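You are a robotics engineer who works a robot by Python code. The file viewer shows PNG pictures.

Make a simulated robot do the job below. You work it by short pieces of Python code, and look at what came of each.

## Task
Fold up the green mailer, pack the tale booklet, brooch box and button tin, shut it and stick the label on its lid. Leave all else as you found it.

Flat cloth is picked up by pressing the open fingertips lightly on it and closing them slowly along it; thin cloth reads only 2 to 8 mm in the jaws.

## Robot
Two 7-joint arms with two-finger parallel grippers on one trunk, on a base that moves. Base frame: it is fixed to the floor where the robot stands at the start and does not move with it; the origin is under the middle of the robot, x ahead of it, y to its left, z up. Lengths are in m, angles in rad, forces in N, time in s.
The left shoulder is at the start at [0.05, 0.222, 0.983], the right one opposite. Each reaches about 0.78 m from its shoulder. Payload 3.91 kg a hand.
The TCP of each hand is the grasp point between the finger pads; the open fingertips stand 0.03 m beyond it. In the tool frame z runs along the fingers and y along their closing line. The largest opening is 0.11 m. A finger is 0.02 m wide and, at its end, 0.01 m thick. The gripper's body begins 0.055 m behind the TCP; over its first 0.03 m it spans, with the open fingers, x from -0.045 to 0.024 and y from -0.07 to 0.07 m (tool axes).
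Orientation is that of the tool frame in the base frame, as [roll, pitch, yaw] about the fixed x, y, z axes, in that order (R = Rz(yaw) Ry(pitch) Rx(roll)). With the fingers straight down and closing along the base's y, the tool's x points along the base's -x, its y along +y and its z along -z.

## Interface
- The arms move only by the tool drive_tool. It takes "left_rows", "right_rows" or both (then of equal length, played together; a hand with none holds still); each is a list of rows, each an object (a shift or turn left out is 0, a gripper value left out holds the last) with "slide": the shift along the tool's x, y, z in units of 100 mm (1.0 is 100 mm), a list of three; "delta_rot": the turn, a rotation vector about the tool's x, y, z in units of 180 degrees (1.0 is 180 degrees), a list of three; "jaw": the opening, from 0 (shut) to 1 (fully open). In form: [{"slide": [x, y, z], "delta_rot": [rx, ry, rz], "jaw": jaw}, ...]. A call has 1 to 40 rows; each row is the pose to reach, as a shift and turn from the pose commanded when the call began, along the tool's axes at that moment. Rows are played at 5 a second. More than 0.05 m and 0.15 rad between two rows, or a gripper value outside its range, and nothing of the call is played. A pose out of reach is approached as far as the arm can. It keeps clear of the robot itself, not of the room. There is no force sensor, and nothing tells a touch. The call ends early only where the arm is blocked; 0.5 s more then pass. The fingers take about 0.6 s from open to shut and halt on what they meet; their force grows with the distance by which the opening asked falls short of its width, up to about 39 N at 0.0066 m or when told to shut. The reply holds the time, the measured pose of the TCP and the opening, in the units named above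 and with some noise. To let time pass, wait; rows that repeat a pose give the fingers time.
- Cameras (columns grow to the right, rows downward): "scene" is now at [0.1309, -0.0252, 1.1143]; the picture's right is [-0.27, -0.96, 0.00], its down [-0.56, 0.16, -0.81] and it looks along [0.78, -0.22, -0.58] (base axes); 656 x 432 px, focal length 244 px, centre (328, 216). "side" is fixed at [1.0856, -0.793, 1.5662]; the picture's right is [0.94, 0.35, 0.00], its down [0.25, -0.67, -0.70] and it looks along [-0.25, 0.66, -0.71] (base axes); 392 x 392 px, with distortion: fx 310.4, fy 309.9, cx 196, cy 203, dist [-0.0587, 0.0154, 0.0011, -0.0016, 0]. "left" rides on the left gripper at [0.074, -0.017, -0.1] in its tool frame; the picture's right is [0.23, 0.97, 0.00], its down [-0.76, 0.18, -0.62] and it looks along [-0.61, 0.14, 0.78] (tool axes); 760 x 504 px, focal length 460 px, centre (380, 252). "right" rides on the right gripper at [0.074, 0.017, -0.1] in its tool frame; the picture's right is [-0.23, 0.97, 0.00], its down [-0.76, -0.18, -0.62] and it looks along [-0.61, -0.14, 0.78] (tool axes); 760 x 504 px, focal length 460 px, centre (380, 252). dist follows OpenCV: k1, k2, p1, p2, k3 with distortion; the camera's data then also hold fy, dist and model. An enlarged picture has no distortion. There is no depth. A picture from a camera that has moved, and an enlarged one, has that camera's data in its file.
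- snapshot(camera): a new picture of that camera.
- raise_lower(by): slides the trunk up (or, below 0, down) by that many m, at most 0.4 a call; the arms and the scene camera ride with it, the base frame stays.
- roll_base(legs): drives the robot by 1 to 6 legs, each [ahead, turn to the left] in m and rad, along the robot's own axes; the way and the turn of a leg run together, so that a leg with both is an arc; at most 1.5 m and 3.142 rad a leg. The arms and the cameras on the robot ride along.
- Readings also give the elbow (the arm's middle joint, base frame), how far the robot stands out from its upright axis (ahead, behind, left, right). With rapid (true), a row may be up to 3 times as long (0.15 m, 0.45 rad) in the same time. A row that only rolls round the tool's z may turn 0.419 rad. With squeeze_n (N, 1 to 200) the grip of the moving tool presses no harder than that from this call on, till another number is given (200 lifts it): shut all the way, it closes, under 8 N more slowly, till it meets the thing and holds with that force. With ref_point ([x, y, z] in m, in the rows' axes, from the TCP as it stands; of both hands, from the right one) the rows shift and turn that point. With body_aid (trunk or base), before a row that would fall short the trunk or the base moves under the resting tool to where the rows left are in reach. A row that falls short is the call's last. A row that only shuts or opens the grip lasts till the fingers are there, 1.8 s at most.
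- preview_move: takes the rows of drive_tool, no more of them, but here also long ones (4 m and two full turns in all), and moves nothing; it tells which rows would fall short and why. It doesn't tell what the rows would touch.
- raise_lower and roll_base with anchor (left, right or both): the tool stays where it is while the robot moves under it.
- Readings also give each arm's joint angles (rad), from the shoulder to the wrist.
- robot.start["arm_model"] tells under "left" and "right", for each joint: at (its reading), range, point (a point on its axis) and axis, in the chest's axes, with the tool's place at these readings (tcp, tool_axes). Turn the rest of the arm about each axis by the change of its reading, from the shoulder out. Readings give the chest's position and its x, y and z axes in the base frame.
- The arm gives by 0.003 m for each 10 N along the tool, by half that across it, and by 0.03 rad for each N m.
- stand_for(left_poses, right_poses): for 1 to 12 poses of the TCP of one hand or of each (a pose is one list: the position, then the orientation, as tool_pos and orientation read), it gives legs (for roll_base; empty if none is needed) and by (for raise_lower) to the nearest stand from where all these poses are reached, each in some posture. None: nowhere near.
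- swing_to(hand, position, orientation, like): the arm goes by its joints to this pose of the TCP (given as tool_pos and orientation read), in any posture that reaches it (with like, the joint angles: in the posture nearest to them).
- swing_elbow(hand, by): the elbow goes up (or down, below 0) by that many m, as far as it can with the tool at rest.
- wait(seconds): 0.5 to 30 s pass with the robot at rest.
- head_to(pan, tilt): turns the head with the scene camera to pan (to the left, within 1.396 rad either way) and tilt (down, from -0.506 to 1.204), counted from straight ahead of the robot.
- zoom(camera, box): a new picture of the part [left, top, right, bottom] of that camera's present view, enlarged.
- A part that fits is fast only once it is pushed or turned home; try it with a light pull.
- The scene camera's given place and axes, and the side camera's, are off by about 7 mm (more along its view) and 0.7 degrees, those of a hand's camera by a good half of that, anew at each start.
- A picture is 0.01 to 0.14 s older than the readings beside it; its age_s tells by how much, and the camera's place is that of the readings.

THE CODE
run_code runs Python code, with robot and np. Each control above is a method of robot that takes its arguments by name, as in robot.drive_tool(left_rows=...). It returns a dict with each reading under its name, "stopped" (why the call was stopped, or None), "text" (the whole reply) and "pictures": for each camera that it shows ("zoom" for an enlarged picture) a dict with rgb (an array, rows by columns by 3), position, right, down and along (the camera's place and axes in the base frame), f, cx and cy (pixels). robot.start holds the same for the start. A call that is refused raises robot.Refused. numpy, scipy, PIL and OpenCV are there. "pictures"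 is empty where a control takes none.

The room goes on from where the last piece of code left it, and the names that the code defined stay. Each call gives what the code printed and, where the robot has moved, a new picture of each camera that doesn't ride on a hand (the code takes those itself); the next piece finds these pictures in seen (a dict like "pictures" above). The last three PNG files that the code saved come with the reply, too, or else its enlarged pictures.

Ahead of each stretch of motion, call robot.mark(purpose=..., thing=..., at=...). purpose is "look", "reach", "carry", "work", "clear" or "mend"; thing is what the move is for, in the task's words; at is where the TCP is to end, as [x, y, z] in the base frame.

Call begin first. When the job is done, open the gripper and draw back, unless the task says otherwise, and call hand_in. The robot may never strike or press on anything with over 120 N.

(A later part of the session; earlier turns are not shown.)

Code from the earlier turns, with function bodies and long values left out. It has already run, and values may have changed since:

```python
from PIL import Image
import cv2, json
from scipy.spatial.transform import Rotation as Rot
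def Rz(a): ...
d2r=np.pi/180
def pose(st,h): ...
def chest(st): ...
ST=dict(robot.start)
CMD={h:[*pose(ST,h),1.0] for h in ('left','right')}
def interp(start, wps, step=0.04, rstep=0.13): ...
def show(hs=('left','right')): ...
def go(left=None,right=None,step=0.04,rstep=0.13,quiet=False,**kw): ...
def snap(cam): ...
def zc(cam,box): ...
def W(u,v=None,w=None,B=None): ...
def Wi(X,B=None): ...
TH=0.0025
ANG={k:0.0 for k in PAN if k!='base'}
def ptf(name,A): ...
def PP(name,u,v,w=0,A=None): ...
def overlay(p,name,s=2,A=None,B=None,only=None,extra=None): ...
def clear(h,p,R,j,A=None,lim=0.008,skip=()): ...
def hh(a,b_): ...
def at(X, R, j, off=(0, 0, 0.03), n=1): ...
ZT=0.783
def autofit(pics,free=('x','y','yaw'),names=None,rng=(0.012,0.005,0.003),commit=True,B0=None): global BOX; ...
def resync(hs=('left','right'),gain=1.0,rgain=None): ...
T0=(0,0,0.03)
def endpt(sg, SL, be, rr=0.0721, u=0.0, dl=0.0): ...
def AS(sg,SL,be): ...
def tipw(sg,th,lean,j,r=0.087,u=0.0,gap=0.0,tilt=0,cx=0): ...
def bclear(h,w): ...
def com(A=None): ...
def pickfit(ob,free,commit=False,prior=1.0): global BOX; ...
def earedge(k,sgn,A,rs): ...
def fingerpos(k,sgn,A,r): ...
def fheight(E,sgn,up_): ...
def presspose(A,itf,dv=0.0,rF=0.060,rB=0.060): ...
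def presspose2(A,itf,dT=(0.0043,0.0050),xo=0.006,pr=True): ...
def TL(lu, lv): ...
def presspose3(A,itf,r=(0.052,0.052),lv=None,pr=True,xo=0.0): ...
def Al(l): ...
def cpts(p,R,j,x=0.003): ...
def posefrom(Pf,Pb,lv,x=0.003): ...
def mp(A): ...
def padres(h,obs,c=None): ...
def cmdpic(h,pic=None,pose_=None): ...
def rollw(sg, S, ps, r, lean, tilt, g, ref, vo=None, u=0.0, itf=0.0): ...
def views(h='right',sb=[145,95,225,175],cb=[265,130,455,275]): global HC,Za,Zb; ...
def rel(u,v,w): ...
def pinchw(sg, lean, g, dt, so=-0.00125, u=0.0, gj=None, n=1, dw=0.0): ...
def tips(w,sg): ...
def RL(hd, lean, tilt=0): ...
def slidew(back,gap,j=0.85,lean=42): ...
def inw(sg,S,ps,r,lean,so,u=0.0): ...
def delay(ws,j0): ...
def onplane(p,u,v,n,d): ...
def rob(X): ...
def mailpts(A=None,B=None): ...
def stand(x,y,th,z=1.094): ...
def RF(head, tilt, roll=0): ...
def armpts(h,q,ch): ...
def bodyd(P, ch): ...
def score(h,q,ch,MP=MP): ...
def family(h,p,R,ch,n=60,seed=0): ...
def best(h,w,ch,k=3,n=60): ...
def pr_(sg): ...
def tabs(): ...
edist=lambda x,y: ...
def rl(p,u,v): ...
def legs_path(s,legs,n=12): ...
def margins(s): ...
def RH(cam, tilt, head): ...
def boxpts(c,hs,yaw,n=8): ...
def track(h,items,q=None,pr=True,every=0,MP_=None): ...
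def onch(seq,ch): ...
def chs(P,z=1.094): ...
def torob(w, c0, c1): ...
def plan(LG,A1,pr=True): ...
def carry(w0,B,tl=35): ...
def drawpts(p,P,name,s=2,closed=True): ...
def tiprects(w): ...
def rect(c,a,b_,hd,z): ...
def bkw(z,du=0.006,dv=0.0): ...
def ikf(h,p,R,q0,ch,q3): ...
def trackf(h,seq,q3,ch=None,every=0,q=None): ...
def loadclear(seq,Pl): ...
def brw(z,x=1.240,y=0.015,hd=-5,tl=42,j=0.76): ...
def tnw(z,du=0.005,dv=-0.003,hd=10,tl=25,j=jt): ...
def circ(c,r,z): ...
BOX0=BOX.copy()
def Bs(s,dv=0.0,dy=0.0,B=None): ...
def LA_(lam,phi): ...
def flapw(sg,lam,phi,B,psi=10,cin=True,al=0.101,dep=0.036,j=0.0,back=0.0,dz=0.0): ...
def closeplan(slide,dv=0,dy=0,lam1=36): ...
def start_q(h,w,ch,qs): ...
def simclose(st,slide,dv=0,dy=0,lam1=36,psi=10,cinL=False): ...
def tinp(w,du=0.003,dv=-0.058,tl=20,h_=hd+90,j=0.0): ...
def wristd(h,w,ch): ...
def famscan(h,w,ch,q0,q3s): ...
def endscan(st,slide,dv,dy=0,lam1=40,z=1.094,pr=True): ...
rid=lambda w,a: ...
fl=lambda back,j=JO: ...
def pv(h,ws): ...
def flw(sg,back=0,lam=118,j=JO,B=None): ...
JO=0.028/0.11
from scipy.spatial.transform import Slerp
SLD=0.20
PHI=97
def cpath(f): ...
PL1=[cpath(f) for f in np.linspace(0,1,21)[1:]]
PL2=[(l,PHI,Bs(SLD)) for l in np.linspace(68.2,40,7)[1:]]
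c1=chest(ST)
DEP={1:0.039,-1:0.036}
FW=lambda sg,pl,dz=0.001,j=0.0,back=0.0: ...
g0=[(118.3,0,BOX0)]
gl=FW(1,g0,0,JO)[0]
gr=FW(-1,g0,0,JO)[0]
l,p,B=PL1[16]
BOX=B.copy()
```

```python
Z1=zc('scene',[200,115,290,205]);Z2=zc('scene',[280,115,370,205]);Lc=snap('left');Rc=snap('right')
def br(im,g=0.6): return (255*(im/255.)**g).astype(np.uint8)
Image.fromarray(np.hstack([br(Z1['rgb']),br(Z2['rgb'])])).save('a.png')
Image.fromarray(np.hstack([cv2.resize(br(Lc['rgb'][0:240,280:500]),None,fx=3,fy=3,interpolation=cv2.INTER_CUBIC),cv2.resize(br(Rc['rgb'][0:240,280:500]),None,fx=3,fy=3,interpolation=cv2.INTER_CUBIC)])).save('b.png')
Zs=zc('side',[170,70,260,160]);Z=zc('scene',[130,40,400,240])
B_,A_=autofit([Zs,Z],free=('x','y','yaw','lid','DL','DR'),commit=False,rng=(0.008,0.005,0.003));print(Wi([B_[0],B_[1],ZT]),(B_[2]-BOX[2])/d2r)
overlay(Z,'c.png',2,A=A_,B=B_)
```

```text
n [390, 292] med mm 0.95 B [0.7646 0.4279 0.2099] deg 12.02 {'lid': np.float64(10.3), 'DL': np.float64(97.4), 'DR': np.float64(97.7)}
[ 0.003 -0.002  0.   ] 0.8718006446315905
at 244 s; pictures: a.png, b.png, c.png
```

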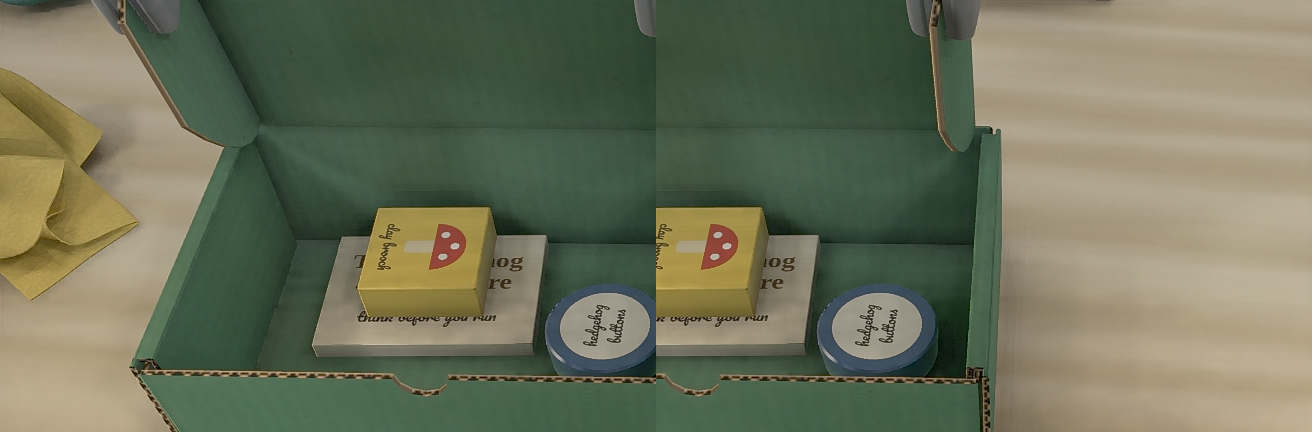

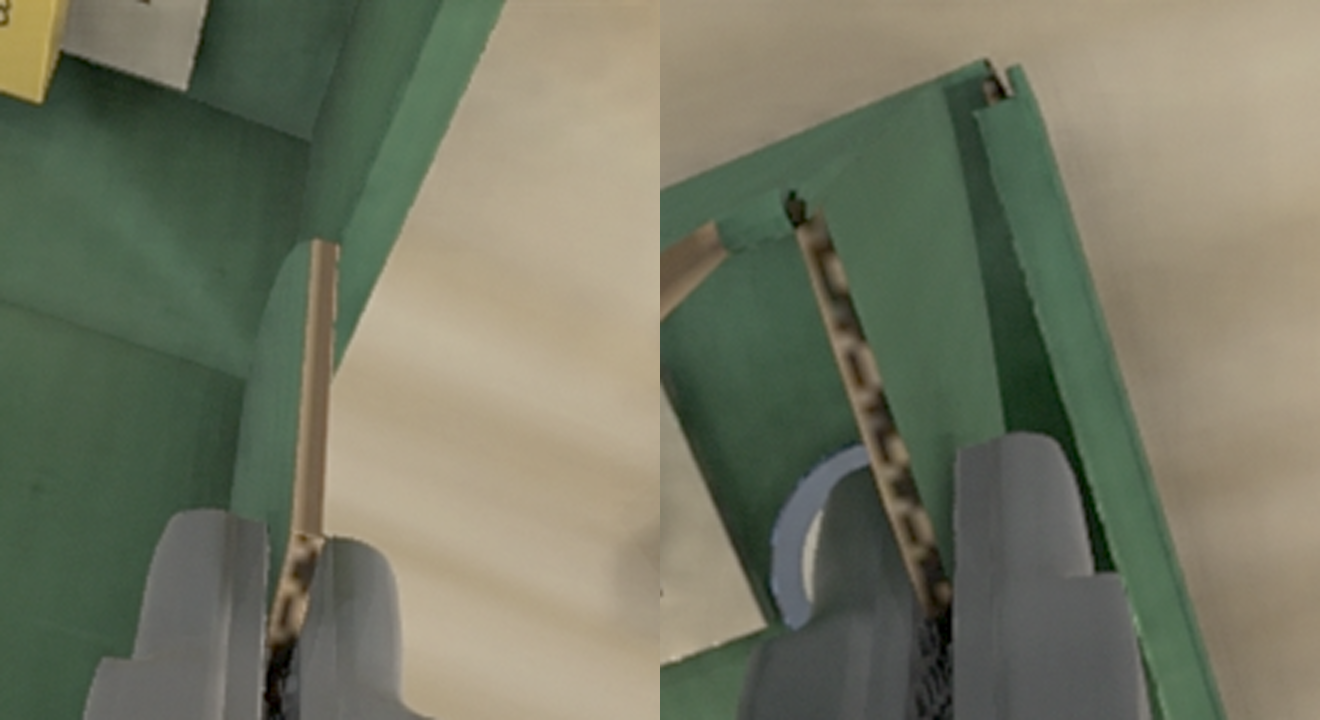

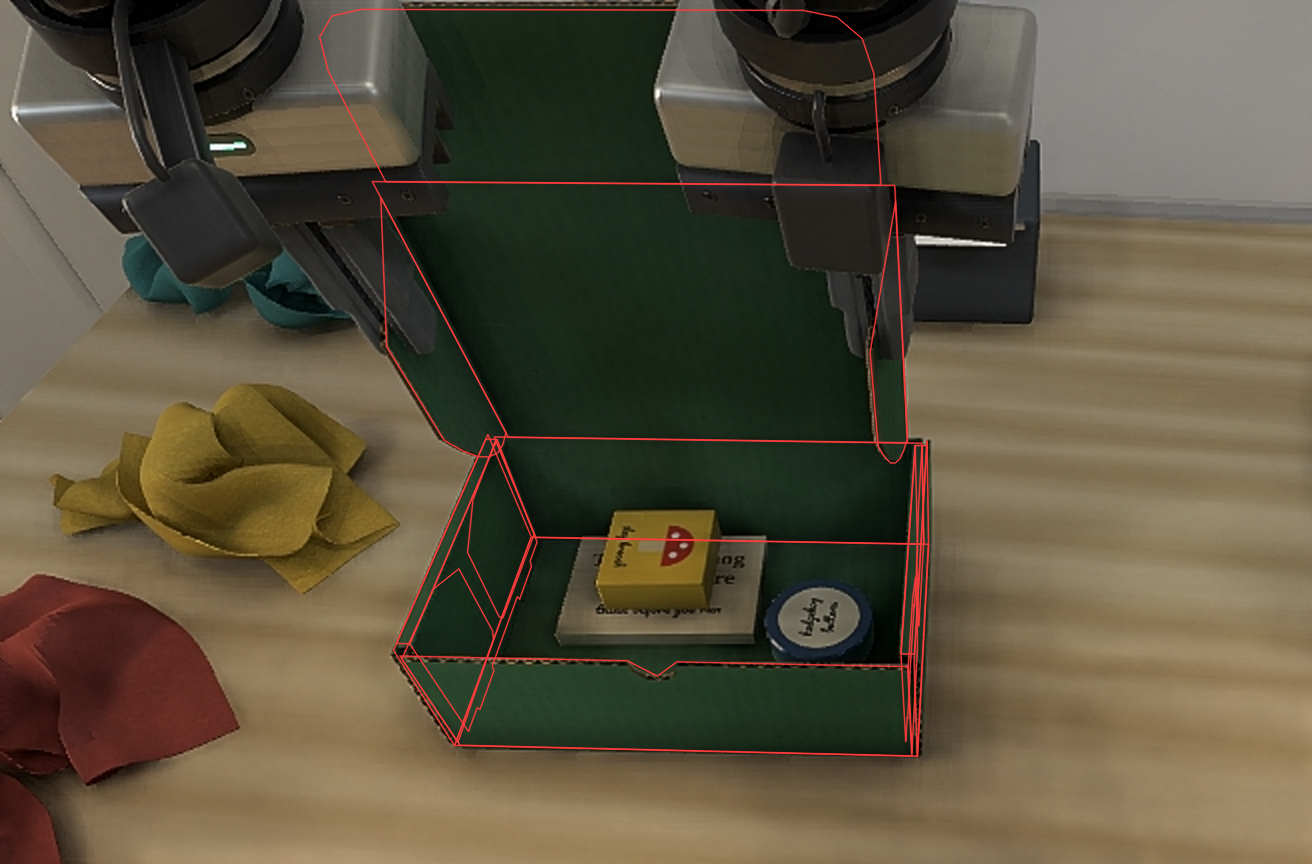

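```python
rest=PL1[17:]+PL2
go(left=FW(1,rest,dz=0.0005),right=FW(-1,rest,dz=0.0005),step=0.05,rstep=0.148)
l,p,B=rest[-1];ANG.update(LA_(l,p));BOX=B.copy()
Zs=zc('side',[180,70,270,160]);Z=zc('scene',[150,40,400,240])
B_,A_=autofit([Zs,Z],free=('x','y','yaw','lid'),commit=False,rng=(0.008,0.005,0.003));print(Wi([B_[0],B_[1],ZT]),(B_[2]-BOX[2])/d2r)
overlay(Zs,'a.png',1,A=A_,B=B_);overlay(Z,'b.png',2,A=A_,B=B_);Lc=snap('left');Rc=snap('right');Image.fromarray(np.hstack([br(Lc['rgb']),br(Rc['rgb'])])).save('c.png')
```

```text
left pos [0.7205 0.5209 0.9021] err mm [ 1.7 -2.  -0.4] deg [ 0.1  0.2 -0. ] w 0.0018 q [ 1.75  1.08 -2.17  2.31  0.17 -1.09  1.86] elbow [0.401 0.7   1.111]
right pos [0.7618 0.3259 0.9035] err mm [ 2.4 -0.6 -1.3] deg [ 0.1 -0.2  0. ] w 0.0017 q [ 1.98 -0.14 -2.25  1.9  -2.33  1.38  2.49] elbow [0.674 0.104 1.197]
n [368, 108] med mm 0.85 B [0.7945 0.4344 0.2018] deg 11.57 {'lid': np.float64(50.9)}
[ 0.0046 -0.0014  0.    ] 0.41191556810909385
at 247 s; pictures: scene, side, a.png, b.png, c.png
```

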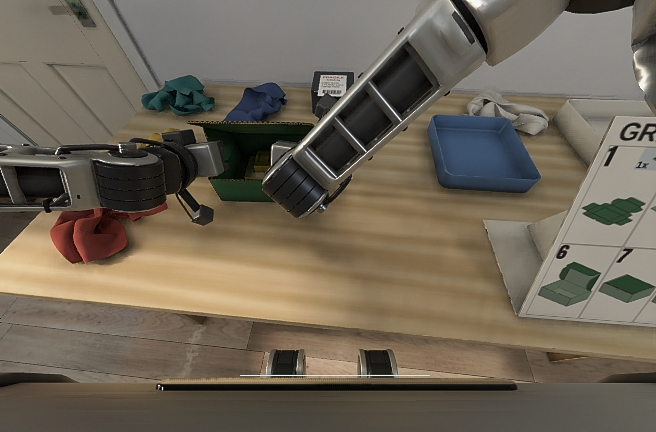

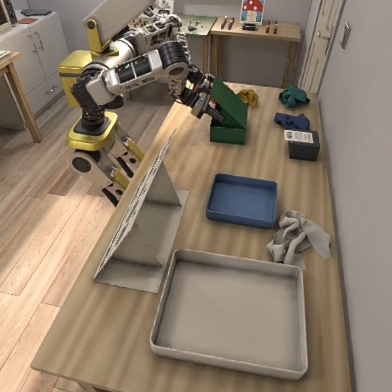

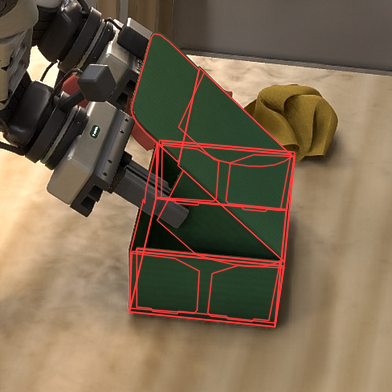

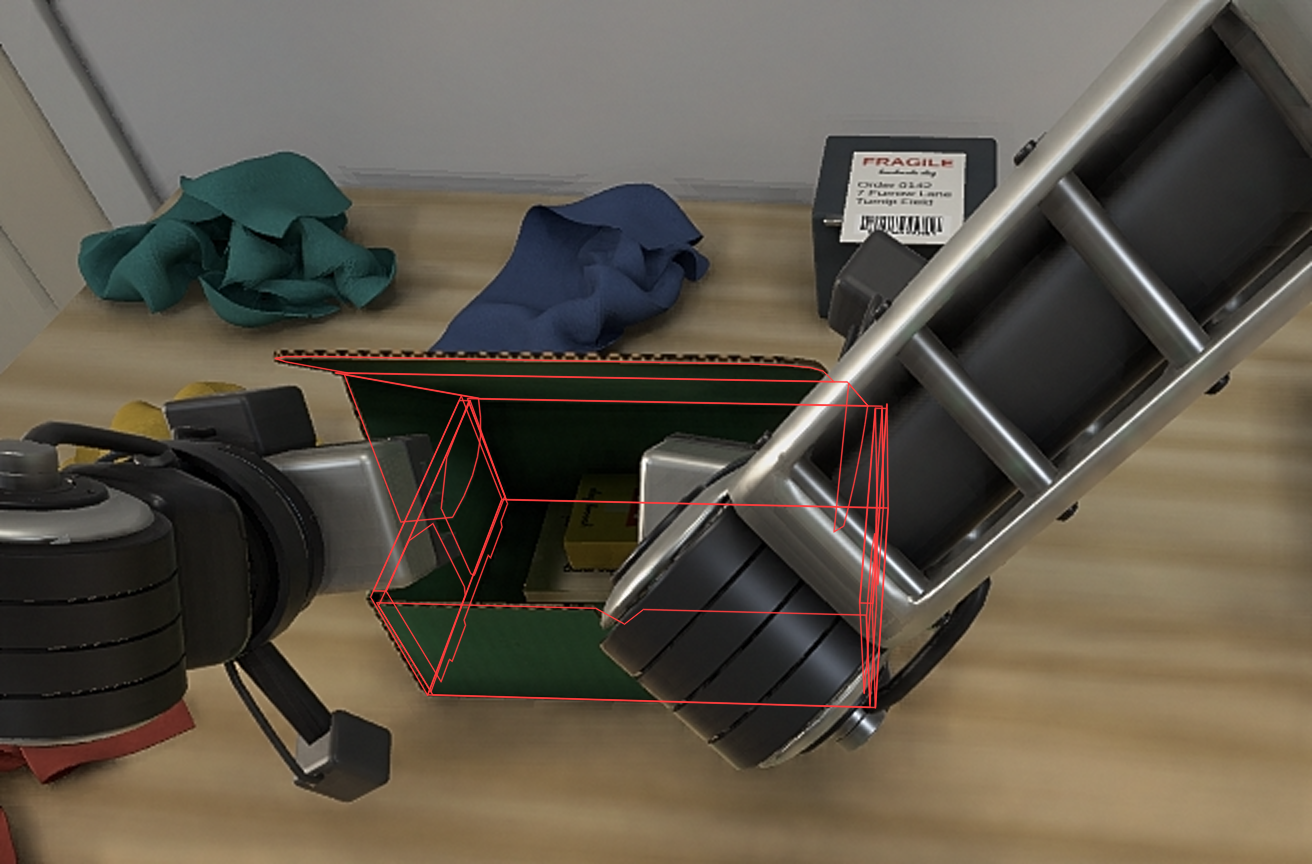

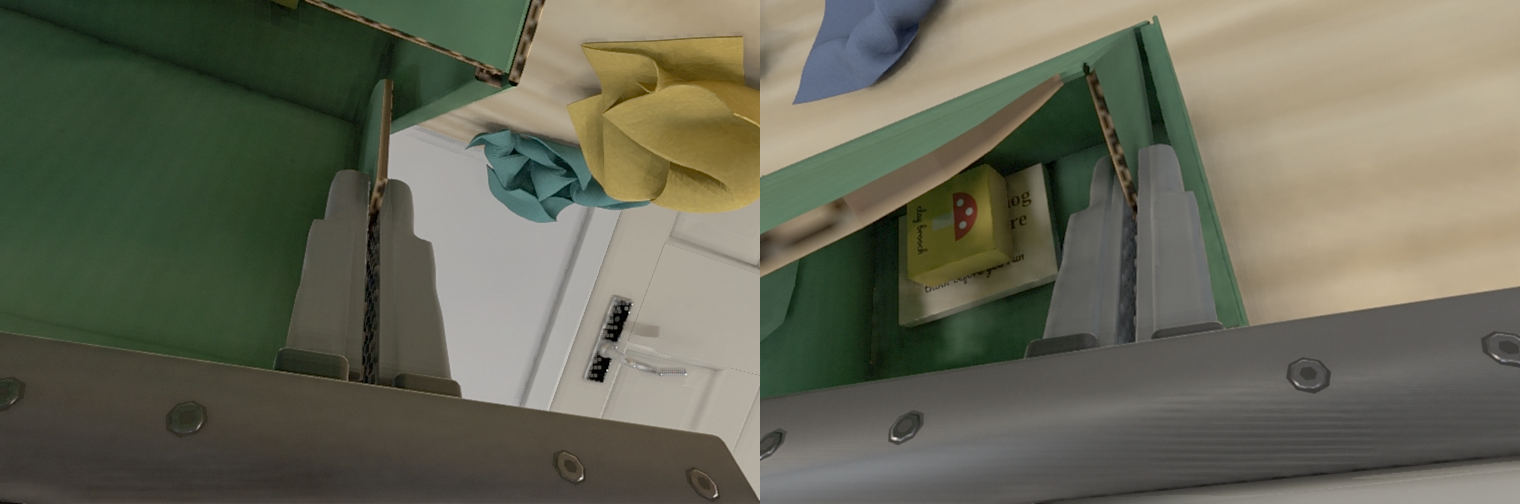

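```python
BOX=np.array(B_);BOXH=Bs(SLD);ANG['lid']=A_['lid'];hd=BOX[2]/d2r;print(BOX,180-ANG['B']-ANG['lid'])
def AT(lam,tau,phi=89): return {**ANG,'lid':180-lam-ANG['B'],'tuck':tau,'DL':phi,'DR':phi}
def tuckw(lam,tau,gap=0.0,T=15,v=-0.015,s0=0.055,j=0.0,r=0.003,lam0=40,B=None):
    B=BOX if B is None else B
    al=(tau-lam-T)*d2r;al0=(-lam0-T)*d2r;s=s0-r*(al-al0)-(0.014 if al>0 else 0)
    Rk,t=ptf('tuck',AT(lam,tau));X=W(Rk@[0.2905+s,v,-TH-r-gap]+t,B=B)
    return at(X,RF(B[2]/d2r,T),j,(0.007 if al>0 else -0.007,0,0.027))
TIPC=np.array([[x,y,0.027] for x in (-0.007,0.007) for y in (-0.0075,0.0075)])
def lidw(lam,R,gap=0.0,al=0.115,v=0.07,j=0.0,r=0.003,B=None):
    B=BOX if B is None else B
    Rk,t=ptf('lid',AT(lam,0));n=Rz(B[2])@Rk@[0,0,-1.0];c=TIPC[np.argmin(TIPC@R.T@n)]
    return at(W(Rk@[0.145+al,v,-TH-r-gap]+t,B=B),R,j,c)
RL=RH(hd+180,22,hd-80)
TK=[(40-10*(t/110)**1.15,t) for t in np.linspace(0,110,14)];TK2=[(26,109.5),(22,108.5),(19,107.5)]
for l,t in TK+TK2:
    wr=tuckw(l,t);wl=lidw(l,RL,0.002);A=AT(l,t);e=PP('tuck',0.3552,0,-TH,A)
    print('%.1f %.0f tip u %.4f w %.4f'%(l,t,e[0],e[2]),'R',Wi(wr[0]+wr[1]@np.array(T0)).round(4),clear('right',*wr[:3],A=A,lim=0.012),'L',[c for c in clear('left',*wl[:3],A=A,lim=0.012) if 'tip' not in c[1]],hh(wl[:3],wr[:3]))
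```

```text
[0.7945 0.4344 0.2018] 39.641580406116
40.0 0 tip u -0.0846 w 0.2048 R [-0.0677 -0.015   0.1998] [('tuck', 'tip+', -1.3), ('tuck', 'tip-', -1.3)] L [] (21.4, 'rail')
39.5 8 tip u -0.0915 w 0.1957 R [-0.0737 -0.015   0.1919] [('tuck', 'tip+', -1.4), ('tuck', 'tip-', -1.4)] L [] (19.5, 'rail')
38.8 17 tip u -0.0973 w 0.1853 R [-0.0787 -0.015   0.183 ] [('tuck', 'tip+', -1.4), ('tuck', 'tip-', -1.4)] L [] (19.1, 'rail')
38.1 25 tip u -0.1016 w 0.1741 R [-0.0826 -0.015   0.1735] [('tuck', 'tip+', -1.2), ('tuck', 'tip-', -1.2)] L [] (19.1, 'rail')
37.4 34 tip u -0.1044 w 0.1624 R [-0.0851 -0.015   0.1636] [('tuck', 'tip+', -0.8), ('tuck', 'tip-', -0.8)] L [] (17.2, 'body')
36.7 42 tip u -0.1056 w 0.1505 R [-0.0863 -0.015   0.1536] [('tuck', 'tip+', -0.4), ('tuck', 'tip-', -0.4)] L [] (17.1, 'body')
35.9 51 tip u -0.1051 w 0.1386 R [-0.0862 -0.015   0.1437] [('tuck', 'tip+', -0.0), ('tuck', 'tip-', -0.0)] L [] (17.1, 'body')
35.1 59 tip u -0.1030 w 0.1271 R [-0.0855 -0.015   0.1362] [('tuck', 'tip+', -0.5), ('tuck', 'tip-', -0.5)] L [] (17.1, 'body')
34.3 68 tip u -0.0993 w 0.1161 R [-0.084  -0.015   0.1291] [('tuck', 'tip+', -0.9), ('tuck', 'tip-', -0.9)] L [] (17.1, 'body')
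33.4 76 tip u -0.0942 w 0.1060 R [-0.0816 -0.015   0.1225] [('tuck', 'tip+', -1.3), ('tuck', 'tip-', -1.3)] L [] (17.1, 'body')
32.6 85 tip u -0.0878 w 0.0969 R [-0.0786 -0.015   0.1165] [('tuck', 'tip+', -1.2), ('tuck', 'tip-', -1.2)] L [] (17.1, 'body')
31.7 93 tip u -0.0803 w 0.0891 R [-0.075  -0.015   0.1113] [('tuck', 'tip+', -1.2), ('tuck', 'tip-', -1.2)] L [] (17.4, 'body')
30.9 102 tip u -0.0719 w 0.0828 R [-0.0709 -0.015   0.1069] [('tuck', 'tip+', -1.1), ('tuck', 'tip-', -1.1)] L [] (17.6, 'body')
30.0 110 tip u -0.0629 w 0.0780 R [-0.0666 -0.015   0.1033] [('tuck', 'tip+', -1.0), ('tuck', 'fin+', 9.3), ('tuck', 'tip-', -1.0), ('tuck', 'fin-', 9.3)] L [] (14.9, 'wrist')
26.0 110 tip u -0.0637 w 0.0684 R [-0.0693 -0.015   0.094 ] [('lid', 'fin+', 11.9), ('lid', 'fin-', 11.9), ('tuck', 'tip+', -1.0), ('tuck', 'fin+', 8.1), ('tuck', 'tip-', -1.0), ('tuck', 'fin-', 8.1)] L [] (13.5, 'wrist')
22.0 108 tip u -0.0645 w 0.0587 R [-0.0716 -0.015   0.0845] [('lid', 'fin+', 10.2), ('lid', 'fin-', 10.2), ('tuck', 'tip+', -0.9), ('tuck', 'fin+', 7.0), ('tuck', 'tip-', -0.9), ('tuck', 'fin-', 7.0)] L [] (12.7, 'wrist')
19.0 108 tip u -0.0649 w 0.0515 R [-0.0731 -0.015   0.0773] [('F', 'tip+', 6.0), ('F', 'tip-', 6.0), ('lid', 'fin+', 9.1), ('lid', 'fin-', 9.1), ('tuck', 'tip+', -0.9), ('tuck', 'fin+', 6.2), ('tuck', 'tip-', -0.9), ('tuck', 'fin-', 6.2)] L [] (12.5, 'wrist')
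at 247 s; pictures: none, as the robot has not moved
```

```python
VR=-0.03;RL=RH(hd+180,28,hd-80);c1=chest(ST);A0=AT(39.6,0);JR=0.02/0.11
tw=lambda l,t,gap=0.0,**k:tuckw(l,t,gap,v=VR,**k)
lw=lambda l,gap=0.0,**k:lidw(l,RL,gap,v=0.078,**k)
def sler(Ra,Rb,f): return Slerp([0,1],Rot.from_matrix([Ra,Rb]))(f).as_matrix()
def wp(u,v,w,R,j): return at(W(u,v,w),R,j,T0)
bk=lambda h,d,j:(CMD[h][0]-CMD[h][1][:,2]*d,CMD[h][1],j,1)
r0=bk('right',0.036,JR);print(Wi(r0[0]+r0[1]@np.array(T0)).round(3));rg=tw(39.6,0,0.008);print(Wi(rg[0]+rg[1]@np.array(T0)).round(3))
PR=[r0,wp(-0.068,-0.122,0.128,sler(r0[1],rg[1],0.06),0.06),wp(-0.082,-0.14,0.16,sler(r0[1],rg[1],0.3),0),wp(-0.09,-0.125,0.205,sler(r0[1],rg[1],0.62),0),wp(-0.083,-0.08,0.222,sler(r0[1],rg[1],0.88),0),rg]
S=interp(CMD['right'],PR,0.045,0.14);print(len(S))
for s in S: print(Wi(s[0]+s[1]@np.array(T0)).round(3),clear('right',*s,A=A0,lim=0.01),hh(tuple(CMD['left']),s))
q=track('right',onch(S+[tw(l,t)[:3] for l,t in TK+TK2],c1),every=4,MP_=mailpts(A0));print(pv('right',PR+[tw(l,t) for l,t in TK+TK2]))
l0=bk('left',0.036,JR);lg=lw(39.6,0.004);print(Wi(l0[0]+l0[1]@np.array(T0)).round(3),Wi(lg[0]+lg[1]@np.array(T0)).round(3))
PL=[l0,wp(-0.068,0.125,0.128,sler(l0[1],lg[1],0.05),0.06),wp(-0.072,0.15,0.145,sler(l0[1],lg[1],0.3),0),wp(-0.055,0.145,0.165,sler(l0[1],lg[1],0.62),0),wp(-0.03,0.115,0.168,sler(l0[1],lg[1],0.9),0),lg]
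S=interp(CMD['left'],PL,0.045,0.14);print(len(S))
for s in S: print(Wi(s[0]+s[1]@np.array(T0)).round(3),clear('left',*s,A=A0,lim=0.01),hh(s,rg[:3]),round(wristd('left',s,c1),3))
q=track('left',onch(S+[lw(l)[:3] for l in (30,20,10,0)],c1),every=3,MP_=mailpts(A0));print(pv('left',PL+[lw(l) for l in (30,20,10,0)]))
print([hh(lw(l)[:3],tw(l,t)[:3])[0] for l,t in TK+TK2])
```

```text
[-0.061 -0.099  0.125]
[-0.064 -0.03   0.205]
10
[-0.061 -0.099  0.125] [] (61.5, 'body')
[-0.068 -0.122  0.128] [] (86.0, 'body')
[-0.075 -0.131  0.144] [] (100.2, 'body')
[-0.082 -0.14   0.16 ] [] (113.8, 'rail')
[-0.086 -0.132  0.182] [] (113.4, 'rail')
[-0.09  -0.125  0.205] [] (117.8, 'rail')
[-0.086 -0.102  0.213] [] (106.8, 'rail')
[-0.083 -0.08   0.222] [] (98.6, 'rail')
[-0.073 -0.055  0.213] [('tuck', 'tip+', 6.8), ('tuck', 'tip-', 6.9)] (81.2, 'rail')
[-0.064 -0.03   0.205] [('tuck', 'tip+', 6.4), ('tuck', 'tip-', 6.4)] (67.8, 'tip-')
    3 [ 2.19  0.12 -2.07  2.16 -2.02  1.3   2.27] elbow [0.67 0.03 1.26] [-0.     0.162  0.148  0.09   0.356  0.032  0.238 -0.132]
    7 [ 2.18  0.09 -1.83  1.65 -1.33  1.33  1.56] elbow [0.66 0.04 1.26] [-0.     0.167  0.187  0.132  0.488  0.017  0.304 -0.173]
    11 [ 2.07 -0.09 -1.84  1.39 -1.28  1.35  1.45] elbow [0.66 0.09 1.23] [-0.     0.164  0.157  0.137  0.312 -0.005  0.258 -0.034]
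    15 [ 2.03 -0.1  -1.89  1.47 -1.34  1.28  1.54] elbow [0.67 0.1  1.22] [-0.     0.156  0.123  0.139  0.306  0.002  0.244 -0.018]
    19 [ 1.97 -0.11 -1.93  1.47 -1.38  1.23  1.56] elbow [0.67 0.1  1.2 ] [-0.     0.148  0.092  0.144  0.291  0.006  0.225 -0.013]
    23 [ 1.93 -0.12 -1.97  1.41 -1.4   1.2   1.52] elbow [0.68 0.11 1.19] [-0.     0.141  0.069  0.149  0.278 -0.008  0.214 -0.017]
right 27 rows: ik -0.0002 arm-board 0.137 arm-mailer 0.047 body 0.088 lim 0.26 hand-mailer -0.013 hand-things 0.203 dq -0.22 
    q [ 1.89 -0.14 -2.    1.43 -1.44  1.15  1.57] elbow [0.679 0.11  1.178]
every row is in reach
[-0.062  0.102  0.123] [-0.001  0.07   0.15 ]
12
[-0.062  0.102  0.123] [] (71.9, 'rail') 0.237
[-0.068  0.125  0.128] [] (75.7, 'rail') 0.236
[-0.07   0.138  0.136] [] (72.6, 'rail') 0.249
[-0.072  0.15   0.145] [] (80.0, 'rail') 0.271
[-0.066  0.148  0.151] [] (80.1, 'rail') 0.296
[-0.06   0.147  0.158] [] (81.6, 'rail') 0.323
[-0.055  0.145  0.165] [] (83.2, 'rail') 0.352
[-0.047  0.135  0.166] [] (77.1, 'rail') 0.377
[-0.038  0.125  0.167] [] (71.6, 'rail') 0.403
[-0.03   0.115  0.168] [('lid', 'tip+', 9.3), ('lid', 'tip-', 7.4), ('tuck', 'tip-', 5.4)] (66.3, 'rail') 0.429
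[-0.015  0.093  0.159] [('lid', 'tip+', 0.9), ('lid', 'tip-', 3.2), ('tuck', 'tip+', 8.6), ('tuck', 'tip-', 8.8), ('DL', 'tip+', 2.2)] (51.5, 'rail') 0.447
[-0.001  0.07   0.15 ] [('lid', 'tip+', 1.7), ('lid', 'tip-', 5.6)] (41.9, 'rail') 0.467
    2 [ 2.    1.4  -2.19  2.4   0.64 -0.91  1.42] elbow [0.31 0.71 1.11] [-0.     0.546  0.134  0.163  0.113  0.033  0.092 -0.343]
    5 [ 2.16  1.34 -2.13  2.11  1.51 -0.92  0.81] elbow [0.32 0.71 1.13] [-0.     0.546  0.149  0.234  0.402  0.036  0.107 -0.236]
    8 [ 2.1   1.11 -2.08  1.76  2.01 -1.06  0.51] elbow [0.38 0.7  1.16] [-0.     0.546  0.15   0.266  0.486  0.014  0.119 -0.14 ]
    11 [ 1.93  0.82 -2.02  1.44  2.25 -1.14  0.38] elbow [0.46 0.67 1.16] [-0.     0.546  0.126  0.256  0.542  0.005  0.132 -0.107]
    14 [ 1.87  0.9  -2.08  1.59  2.18 -0.99  0.41] elbow [0.45 0.68 1.14] [-0.     0.546  0.073  0.262  0.486 -0.008  0.082 -0.046]
left 16 rows: ik -0.0001 arm-board 0.496 arm-mailer 0.058 body 0.120 lim 0.06 hand-mailer -0.010 hand-things 0.065 dq -0.37 
    q [ 1.84  0.9  -2.09  1.6   2.16 -0.95  0.39] elbow [0.449 0.679 1.137]
every row is in reach
[42.0, 42.7, 43.6, 45.4, 47.4, 46.6, 46.4, 45.5, 43.1, 40.7, 38.3, 35.4, 32.1, 28.7, 28.2, 27.8, 27.6]
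at 247 s; pictures: scene, side
```

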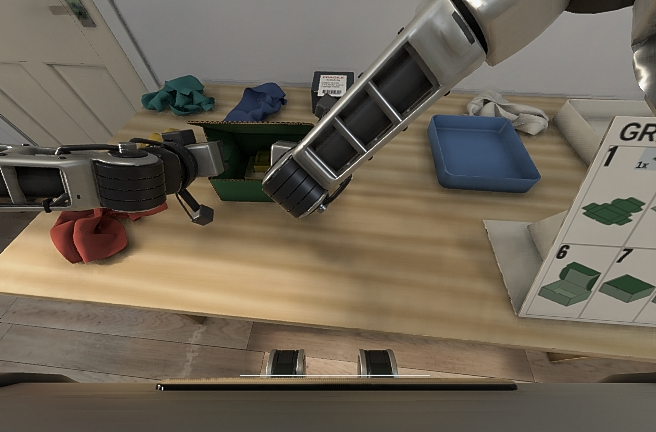

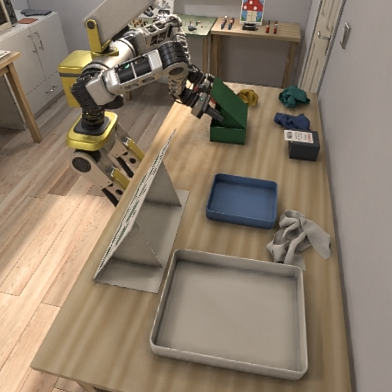

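```python
rg=tw(39.6,0,0.007)
PR=[r0,wp(-0.068,-0.124,0.128,sler(r0[1],rg[1],0.06),JR),wp(-0.082,-0.14,0.162,sler(r0[1],rg[1],0.3),0.1),wp(-0.088,-0.125,0.208,sler(r0[1],rg[1],0.62),0),wp(-0.08,-0.08,0.226,sler(r0[1],rg[1],0.88),0),wp(-0.069,-0.045,0.217,sler(r0[1],rg[1],0.97),0),rg]
robot.mark(purpose='clear',thing='green mailer dust flap',at=r0[0].round(3).tolist())
go(right=[(None,None,JR,1)])
Rc=snap('right');Image.fromarray(br(Rc['rgb'])).save('c.png')
robot.mark(purpose='reach',thing='green mailer tuck flap',at=rg[0].round(3).tolist())
go(right=PR,step=0.045,rstep=0.14);show(('left',))
Zs=zc('side',[180,70,270,160]);Z=zc('scene',[150,40,400,240])
B_,A_=autofit([Zs,Z],free=('x','y','yaw','lid'),commit=False,rng=(0.008,0.005,0.003));print(Wi([B_[0],B_[1],ZT]),(B_[2]-BOX[2])/d2r)
overlay(Zs,'a.png',2,A=A_,B=B_);overlay(Z,'b.png',2,A=A_,B=B_)
```

```text
right pos [0.762  0.3269 0.9031] err mm [ 2.6  0.4 -1.7] deg [ 0.2 -0.2  0. ] w 0.0201 q [ 1.98 -0.13 -2.25  1.9  -2.33  1.38  2.49] elbow [0.674 0.104 1.197]
right pos [0.7322 0.391  1.0153] err mm [ 2.1  0.4 -0.8] deg [ 0.  -0.2 -0. ] w 0.0002 q [ 2.01 -0.08 -1.76  1.32 -1.36  1.44  1.41] elbow [0.671 0.093 1.214]
left pos [0.7187 0.5218 0.9019] err mm [-0.1 -1.1 -0.6] deg [ 0.3  0.3 -0.1] w 0.0018 q [ 1.75  1.08 -2.17  2.31  0.18 -1.1   1.85] elbow [0.401 0.699 1.112]
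n [366, 301] med mm 0.95 B [0.7936 0.4347 0.2019] deg 11.57 {'lid': np.float64(50.9)}
[-0.0008  0.0004  0.    ] 0.004430046750532086
at 250 s; pictures: scene, side, c.png, a.png, b.png
```

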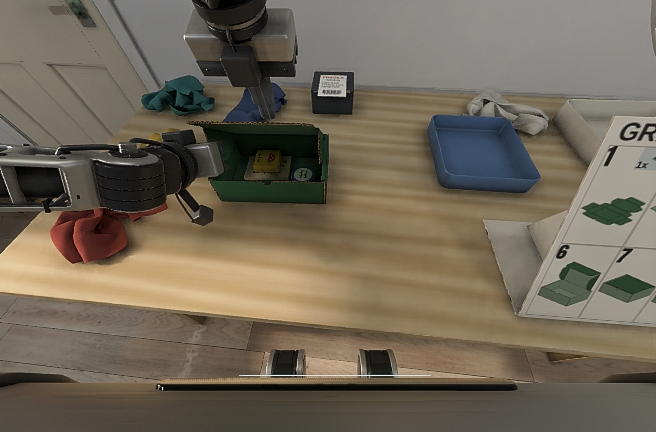

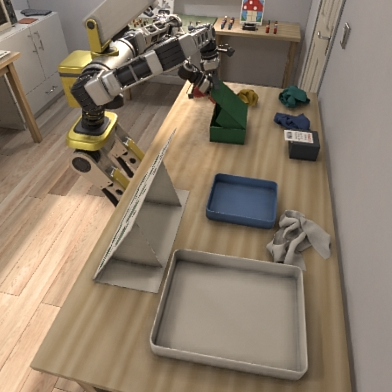

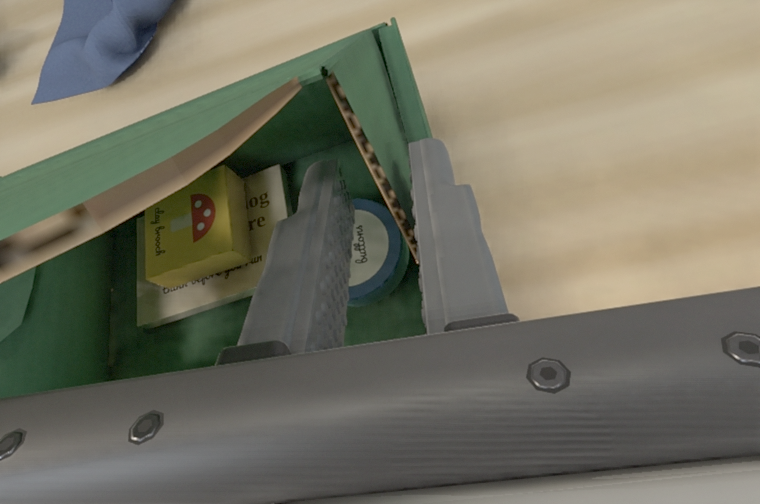

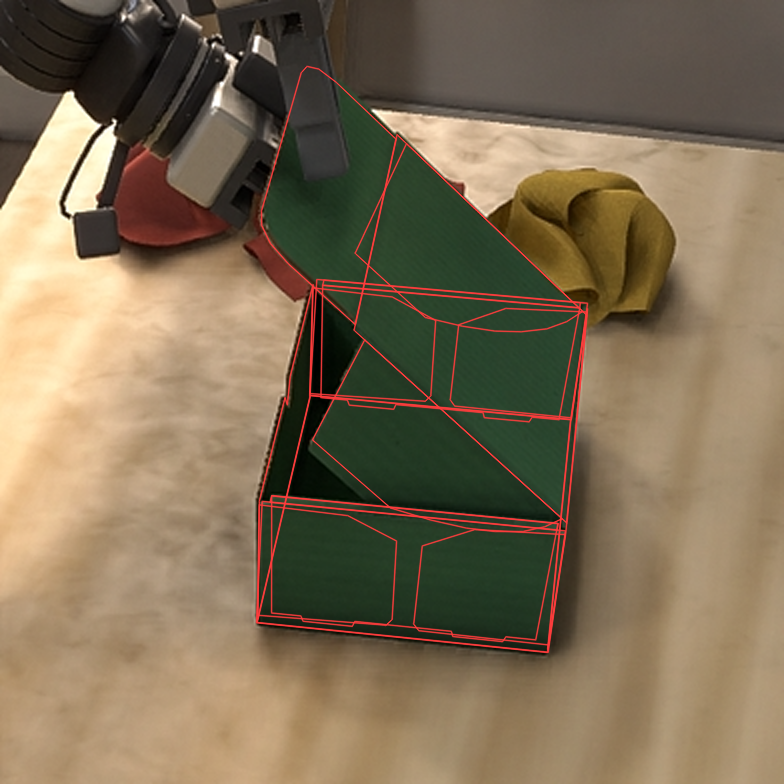

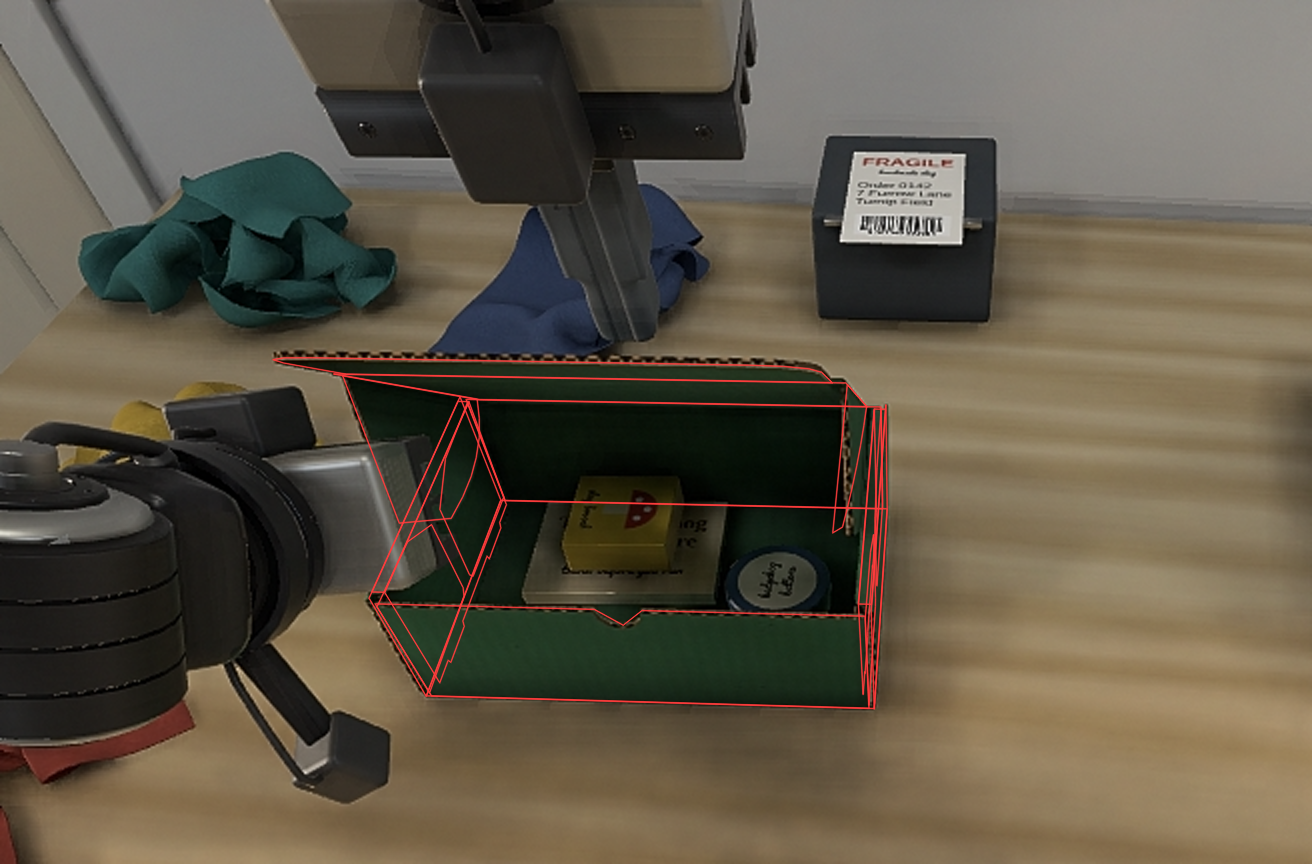

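```python
JL=0.022/0.11
l0=bk('left',0.036,JL);lg=lw(39.6,0.008)
PL=[l0,wp(-0.066,0.127,0.128,sler(l0[1],lg[1],0.08),JL),wp(-0.07,0.15,0.148,sler(l0[1],lg[1],0.32),0.1),wp(-0.05,0.145,0.175,sler(l0[1],lg[1],0.64),0),wp(-0.022,0.112,0.18,sler(l0[1],lg[1],0.9),0),lg]
S=interp(CMD['left'],PL,0.045,0.14);print(len(S),[clear('left',*s,A=AT(41.5,0),lim=0.006) for s in S]);print(pv('left',PL))
robot.mark(purpose='clear',thing='green mailer dust flap',at=l0[0].round(3).tolist())
go(left=[(None,None,JL,1)])
Zs=zc('side',[180,70,270,160]);Z=zc('scene',[150,40,400,240]);ANG['DL']=ANG['DR']=89
B_,A_=autofit([Zs,Z],free=('x','y','yaw','lid'),commit=False,rng=(0.008,0.005,0.003));print(Wi([B_[0],B_[1],ZT]),(B_[2]-BOX[2])/d2r)
assert 180-89.5-A_['lid']<42
robot.mark(purpose='reach',thing='green mailer lid',at=lg[0].round(3).tolist())
go(left=PL,step=0.045,rstep=0.14);show(('right',))
Zs=zc('side',[180,70,270,160]);Z=zc('scene',[150,40,400,240])
B_,A_=autofit([Zs,Z],free=('x','y','yaw','lid'),commit=False,rng=(0.008,0.005,0.003));print(Wi([B_[0],B_[1],ZT]),(B_[2]-BOX[2])/d2r)
overlay(Zs,'a.png',2,A=A_,B=B_);overlay(Z,'b.png',2,A=A_,B=B_)
HC={k:cmdpic(k,pose_=pose(ST,k)) for k in ('left','right')};ims=[]
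for k in ('left','right'): overlay(HC[k],'c.png',1,A=A_,B=B_);ims.append(np.array(Image.open('c.png')))
Image.fromarray(np.hstack(ims)).save('c.png')
```

```text
11 [[], [], [], [], [], [], [], [], [], [('lid', 'tip+', 4.5)], [('lid', 'tip+', 1.9), ('lid', 'tip-', 5.6)]]
every row is in reach
left pos [0.7187 0.5219 0.9018] err mm [-0.1 -1.  -0.7] deg [-0.1  0.2 -0.2] w 0.0219 q [ 1.75  1.08 -2.17  2.31  0.18 -1.09  1.86] elbow [0.402 0.701 1.111]
n [368, 300] med mm 0.78 B [0.7936 0.4348 0.202 ] deg 11.57 {'lid': np.float64(48.9)}
[-0.0008  0.0005  0.    ] 0.008933585537159994
left pos [0.7769 0.515  0.9612] err mm [-0.2 -1.6 -1.2] deg [0.2 0.  0.1] w 0.0 q [ 1.87  0.83 -1.92  1.42  2.19 -1.19  0.42] elbow [0.465 0.665 1.148]
right pos [0.7327 0.3905 1.0157] err mm [ 2.6 -0.1 -0.4] deg [ 0.2 -0.4  0. ] w 0.0002 q [ 2.01 -0.08 -1.76  1.33 -1.36  1.43  1.42] elbow [0.671 0.094 1.216]
n [360, 318] med mm 0.78 B [0.7936 0.4348 0.2011] deg 11.52 {'lid': np.float64(49.0)}
[-0.0008  0.0005  0.    ] -0.0424023486882183
at 253 s; pictures: scene, side, a.png, b.png, c.png
```

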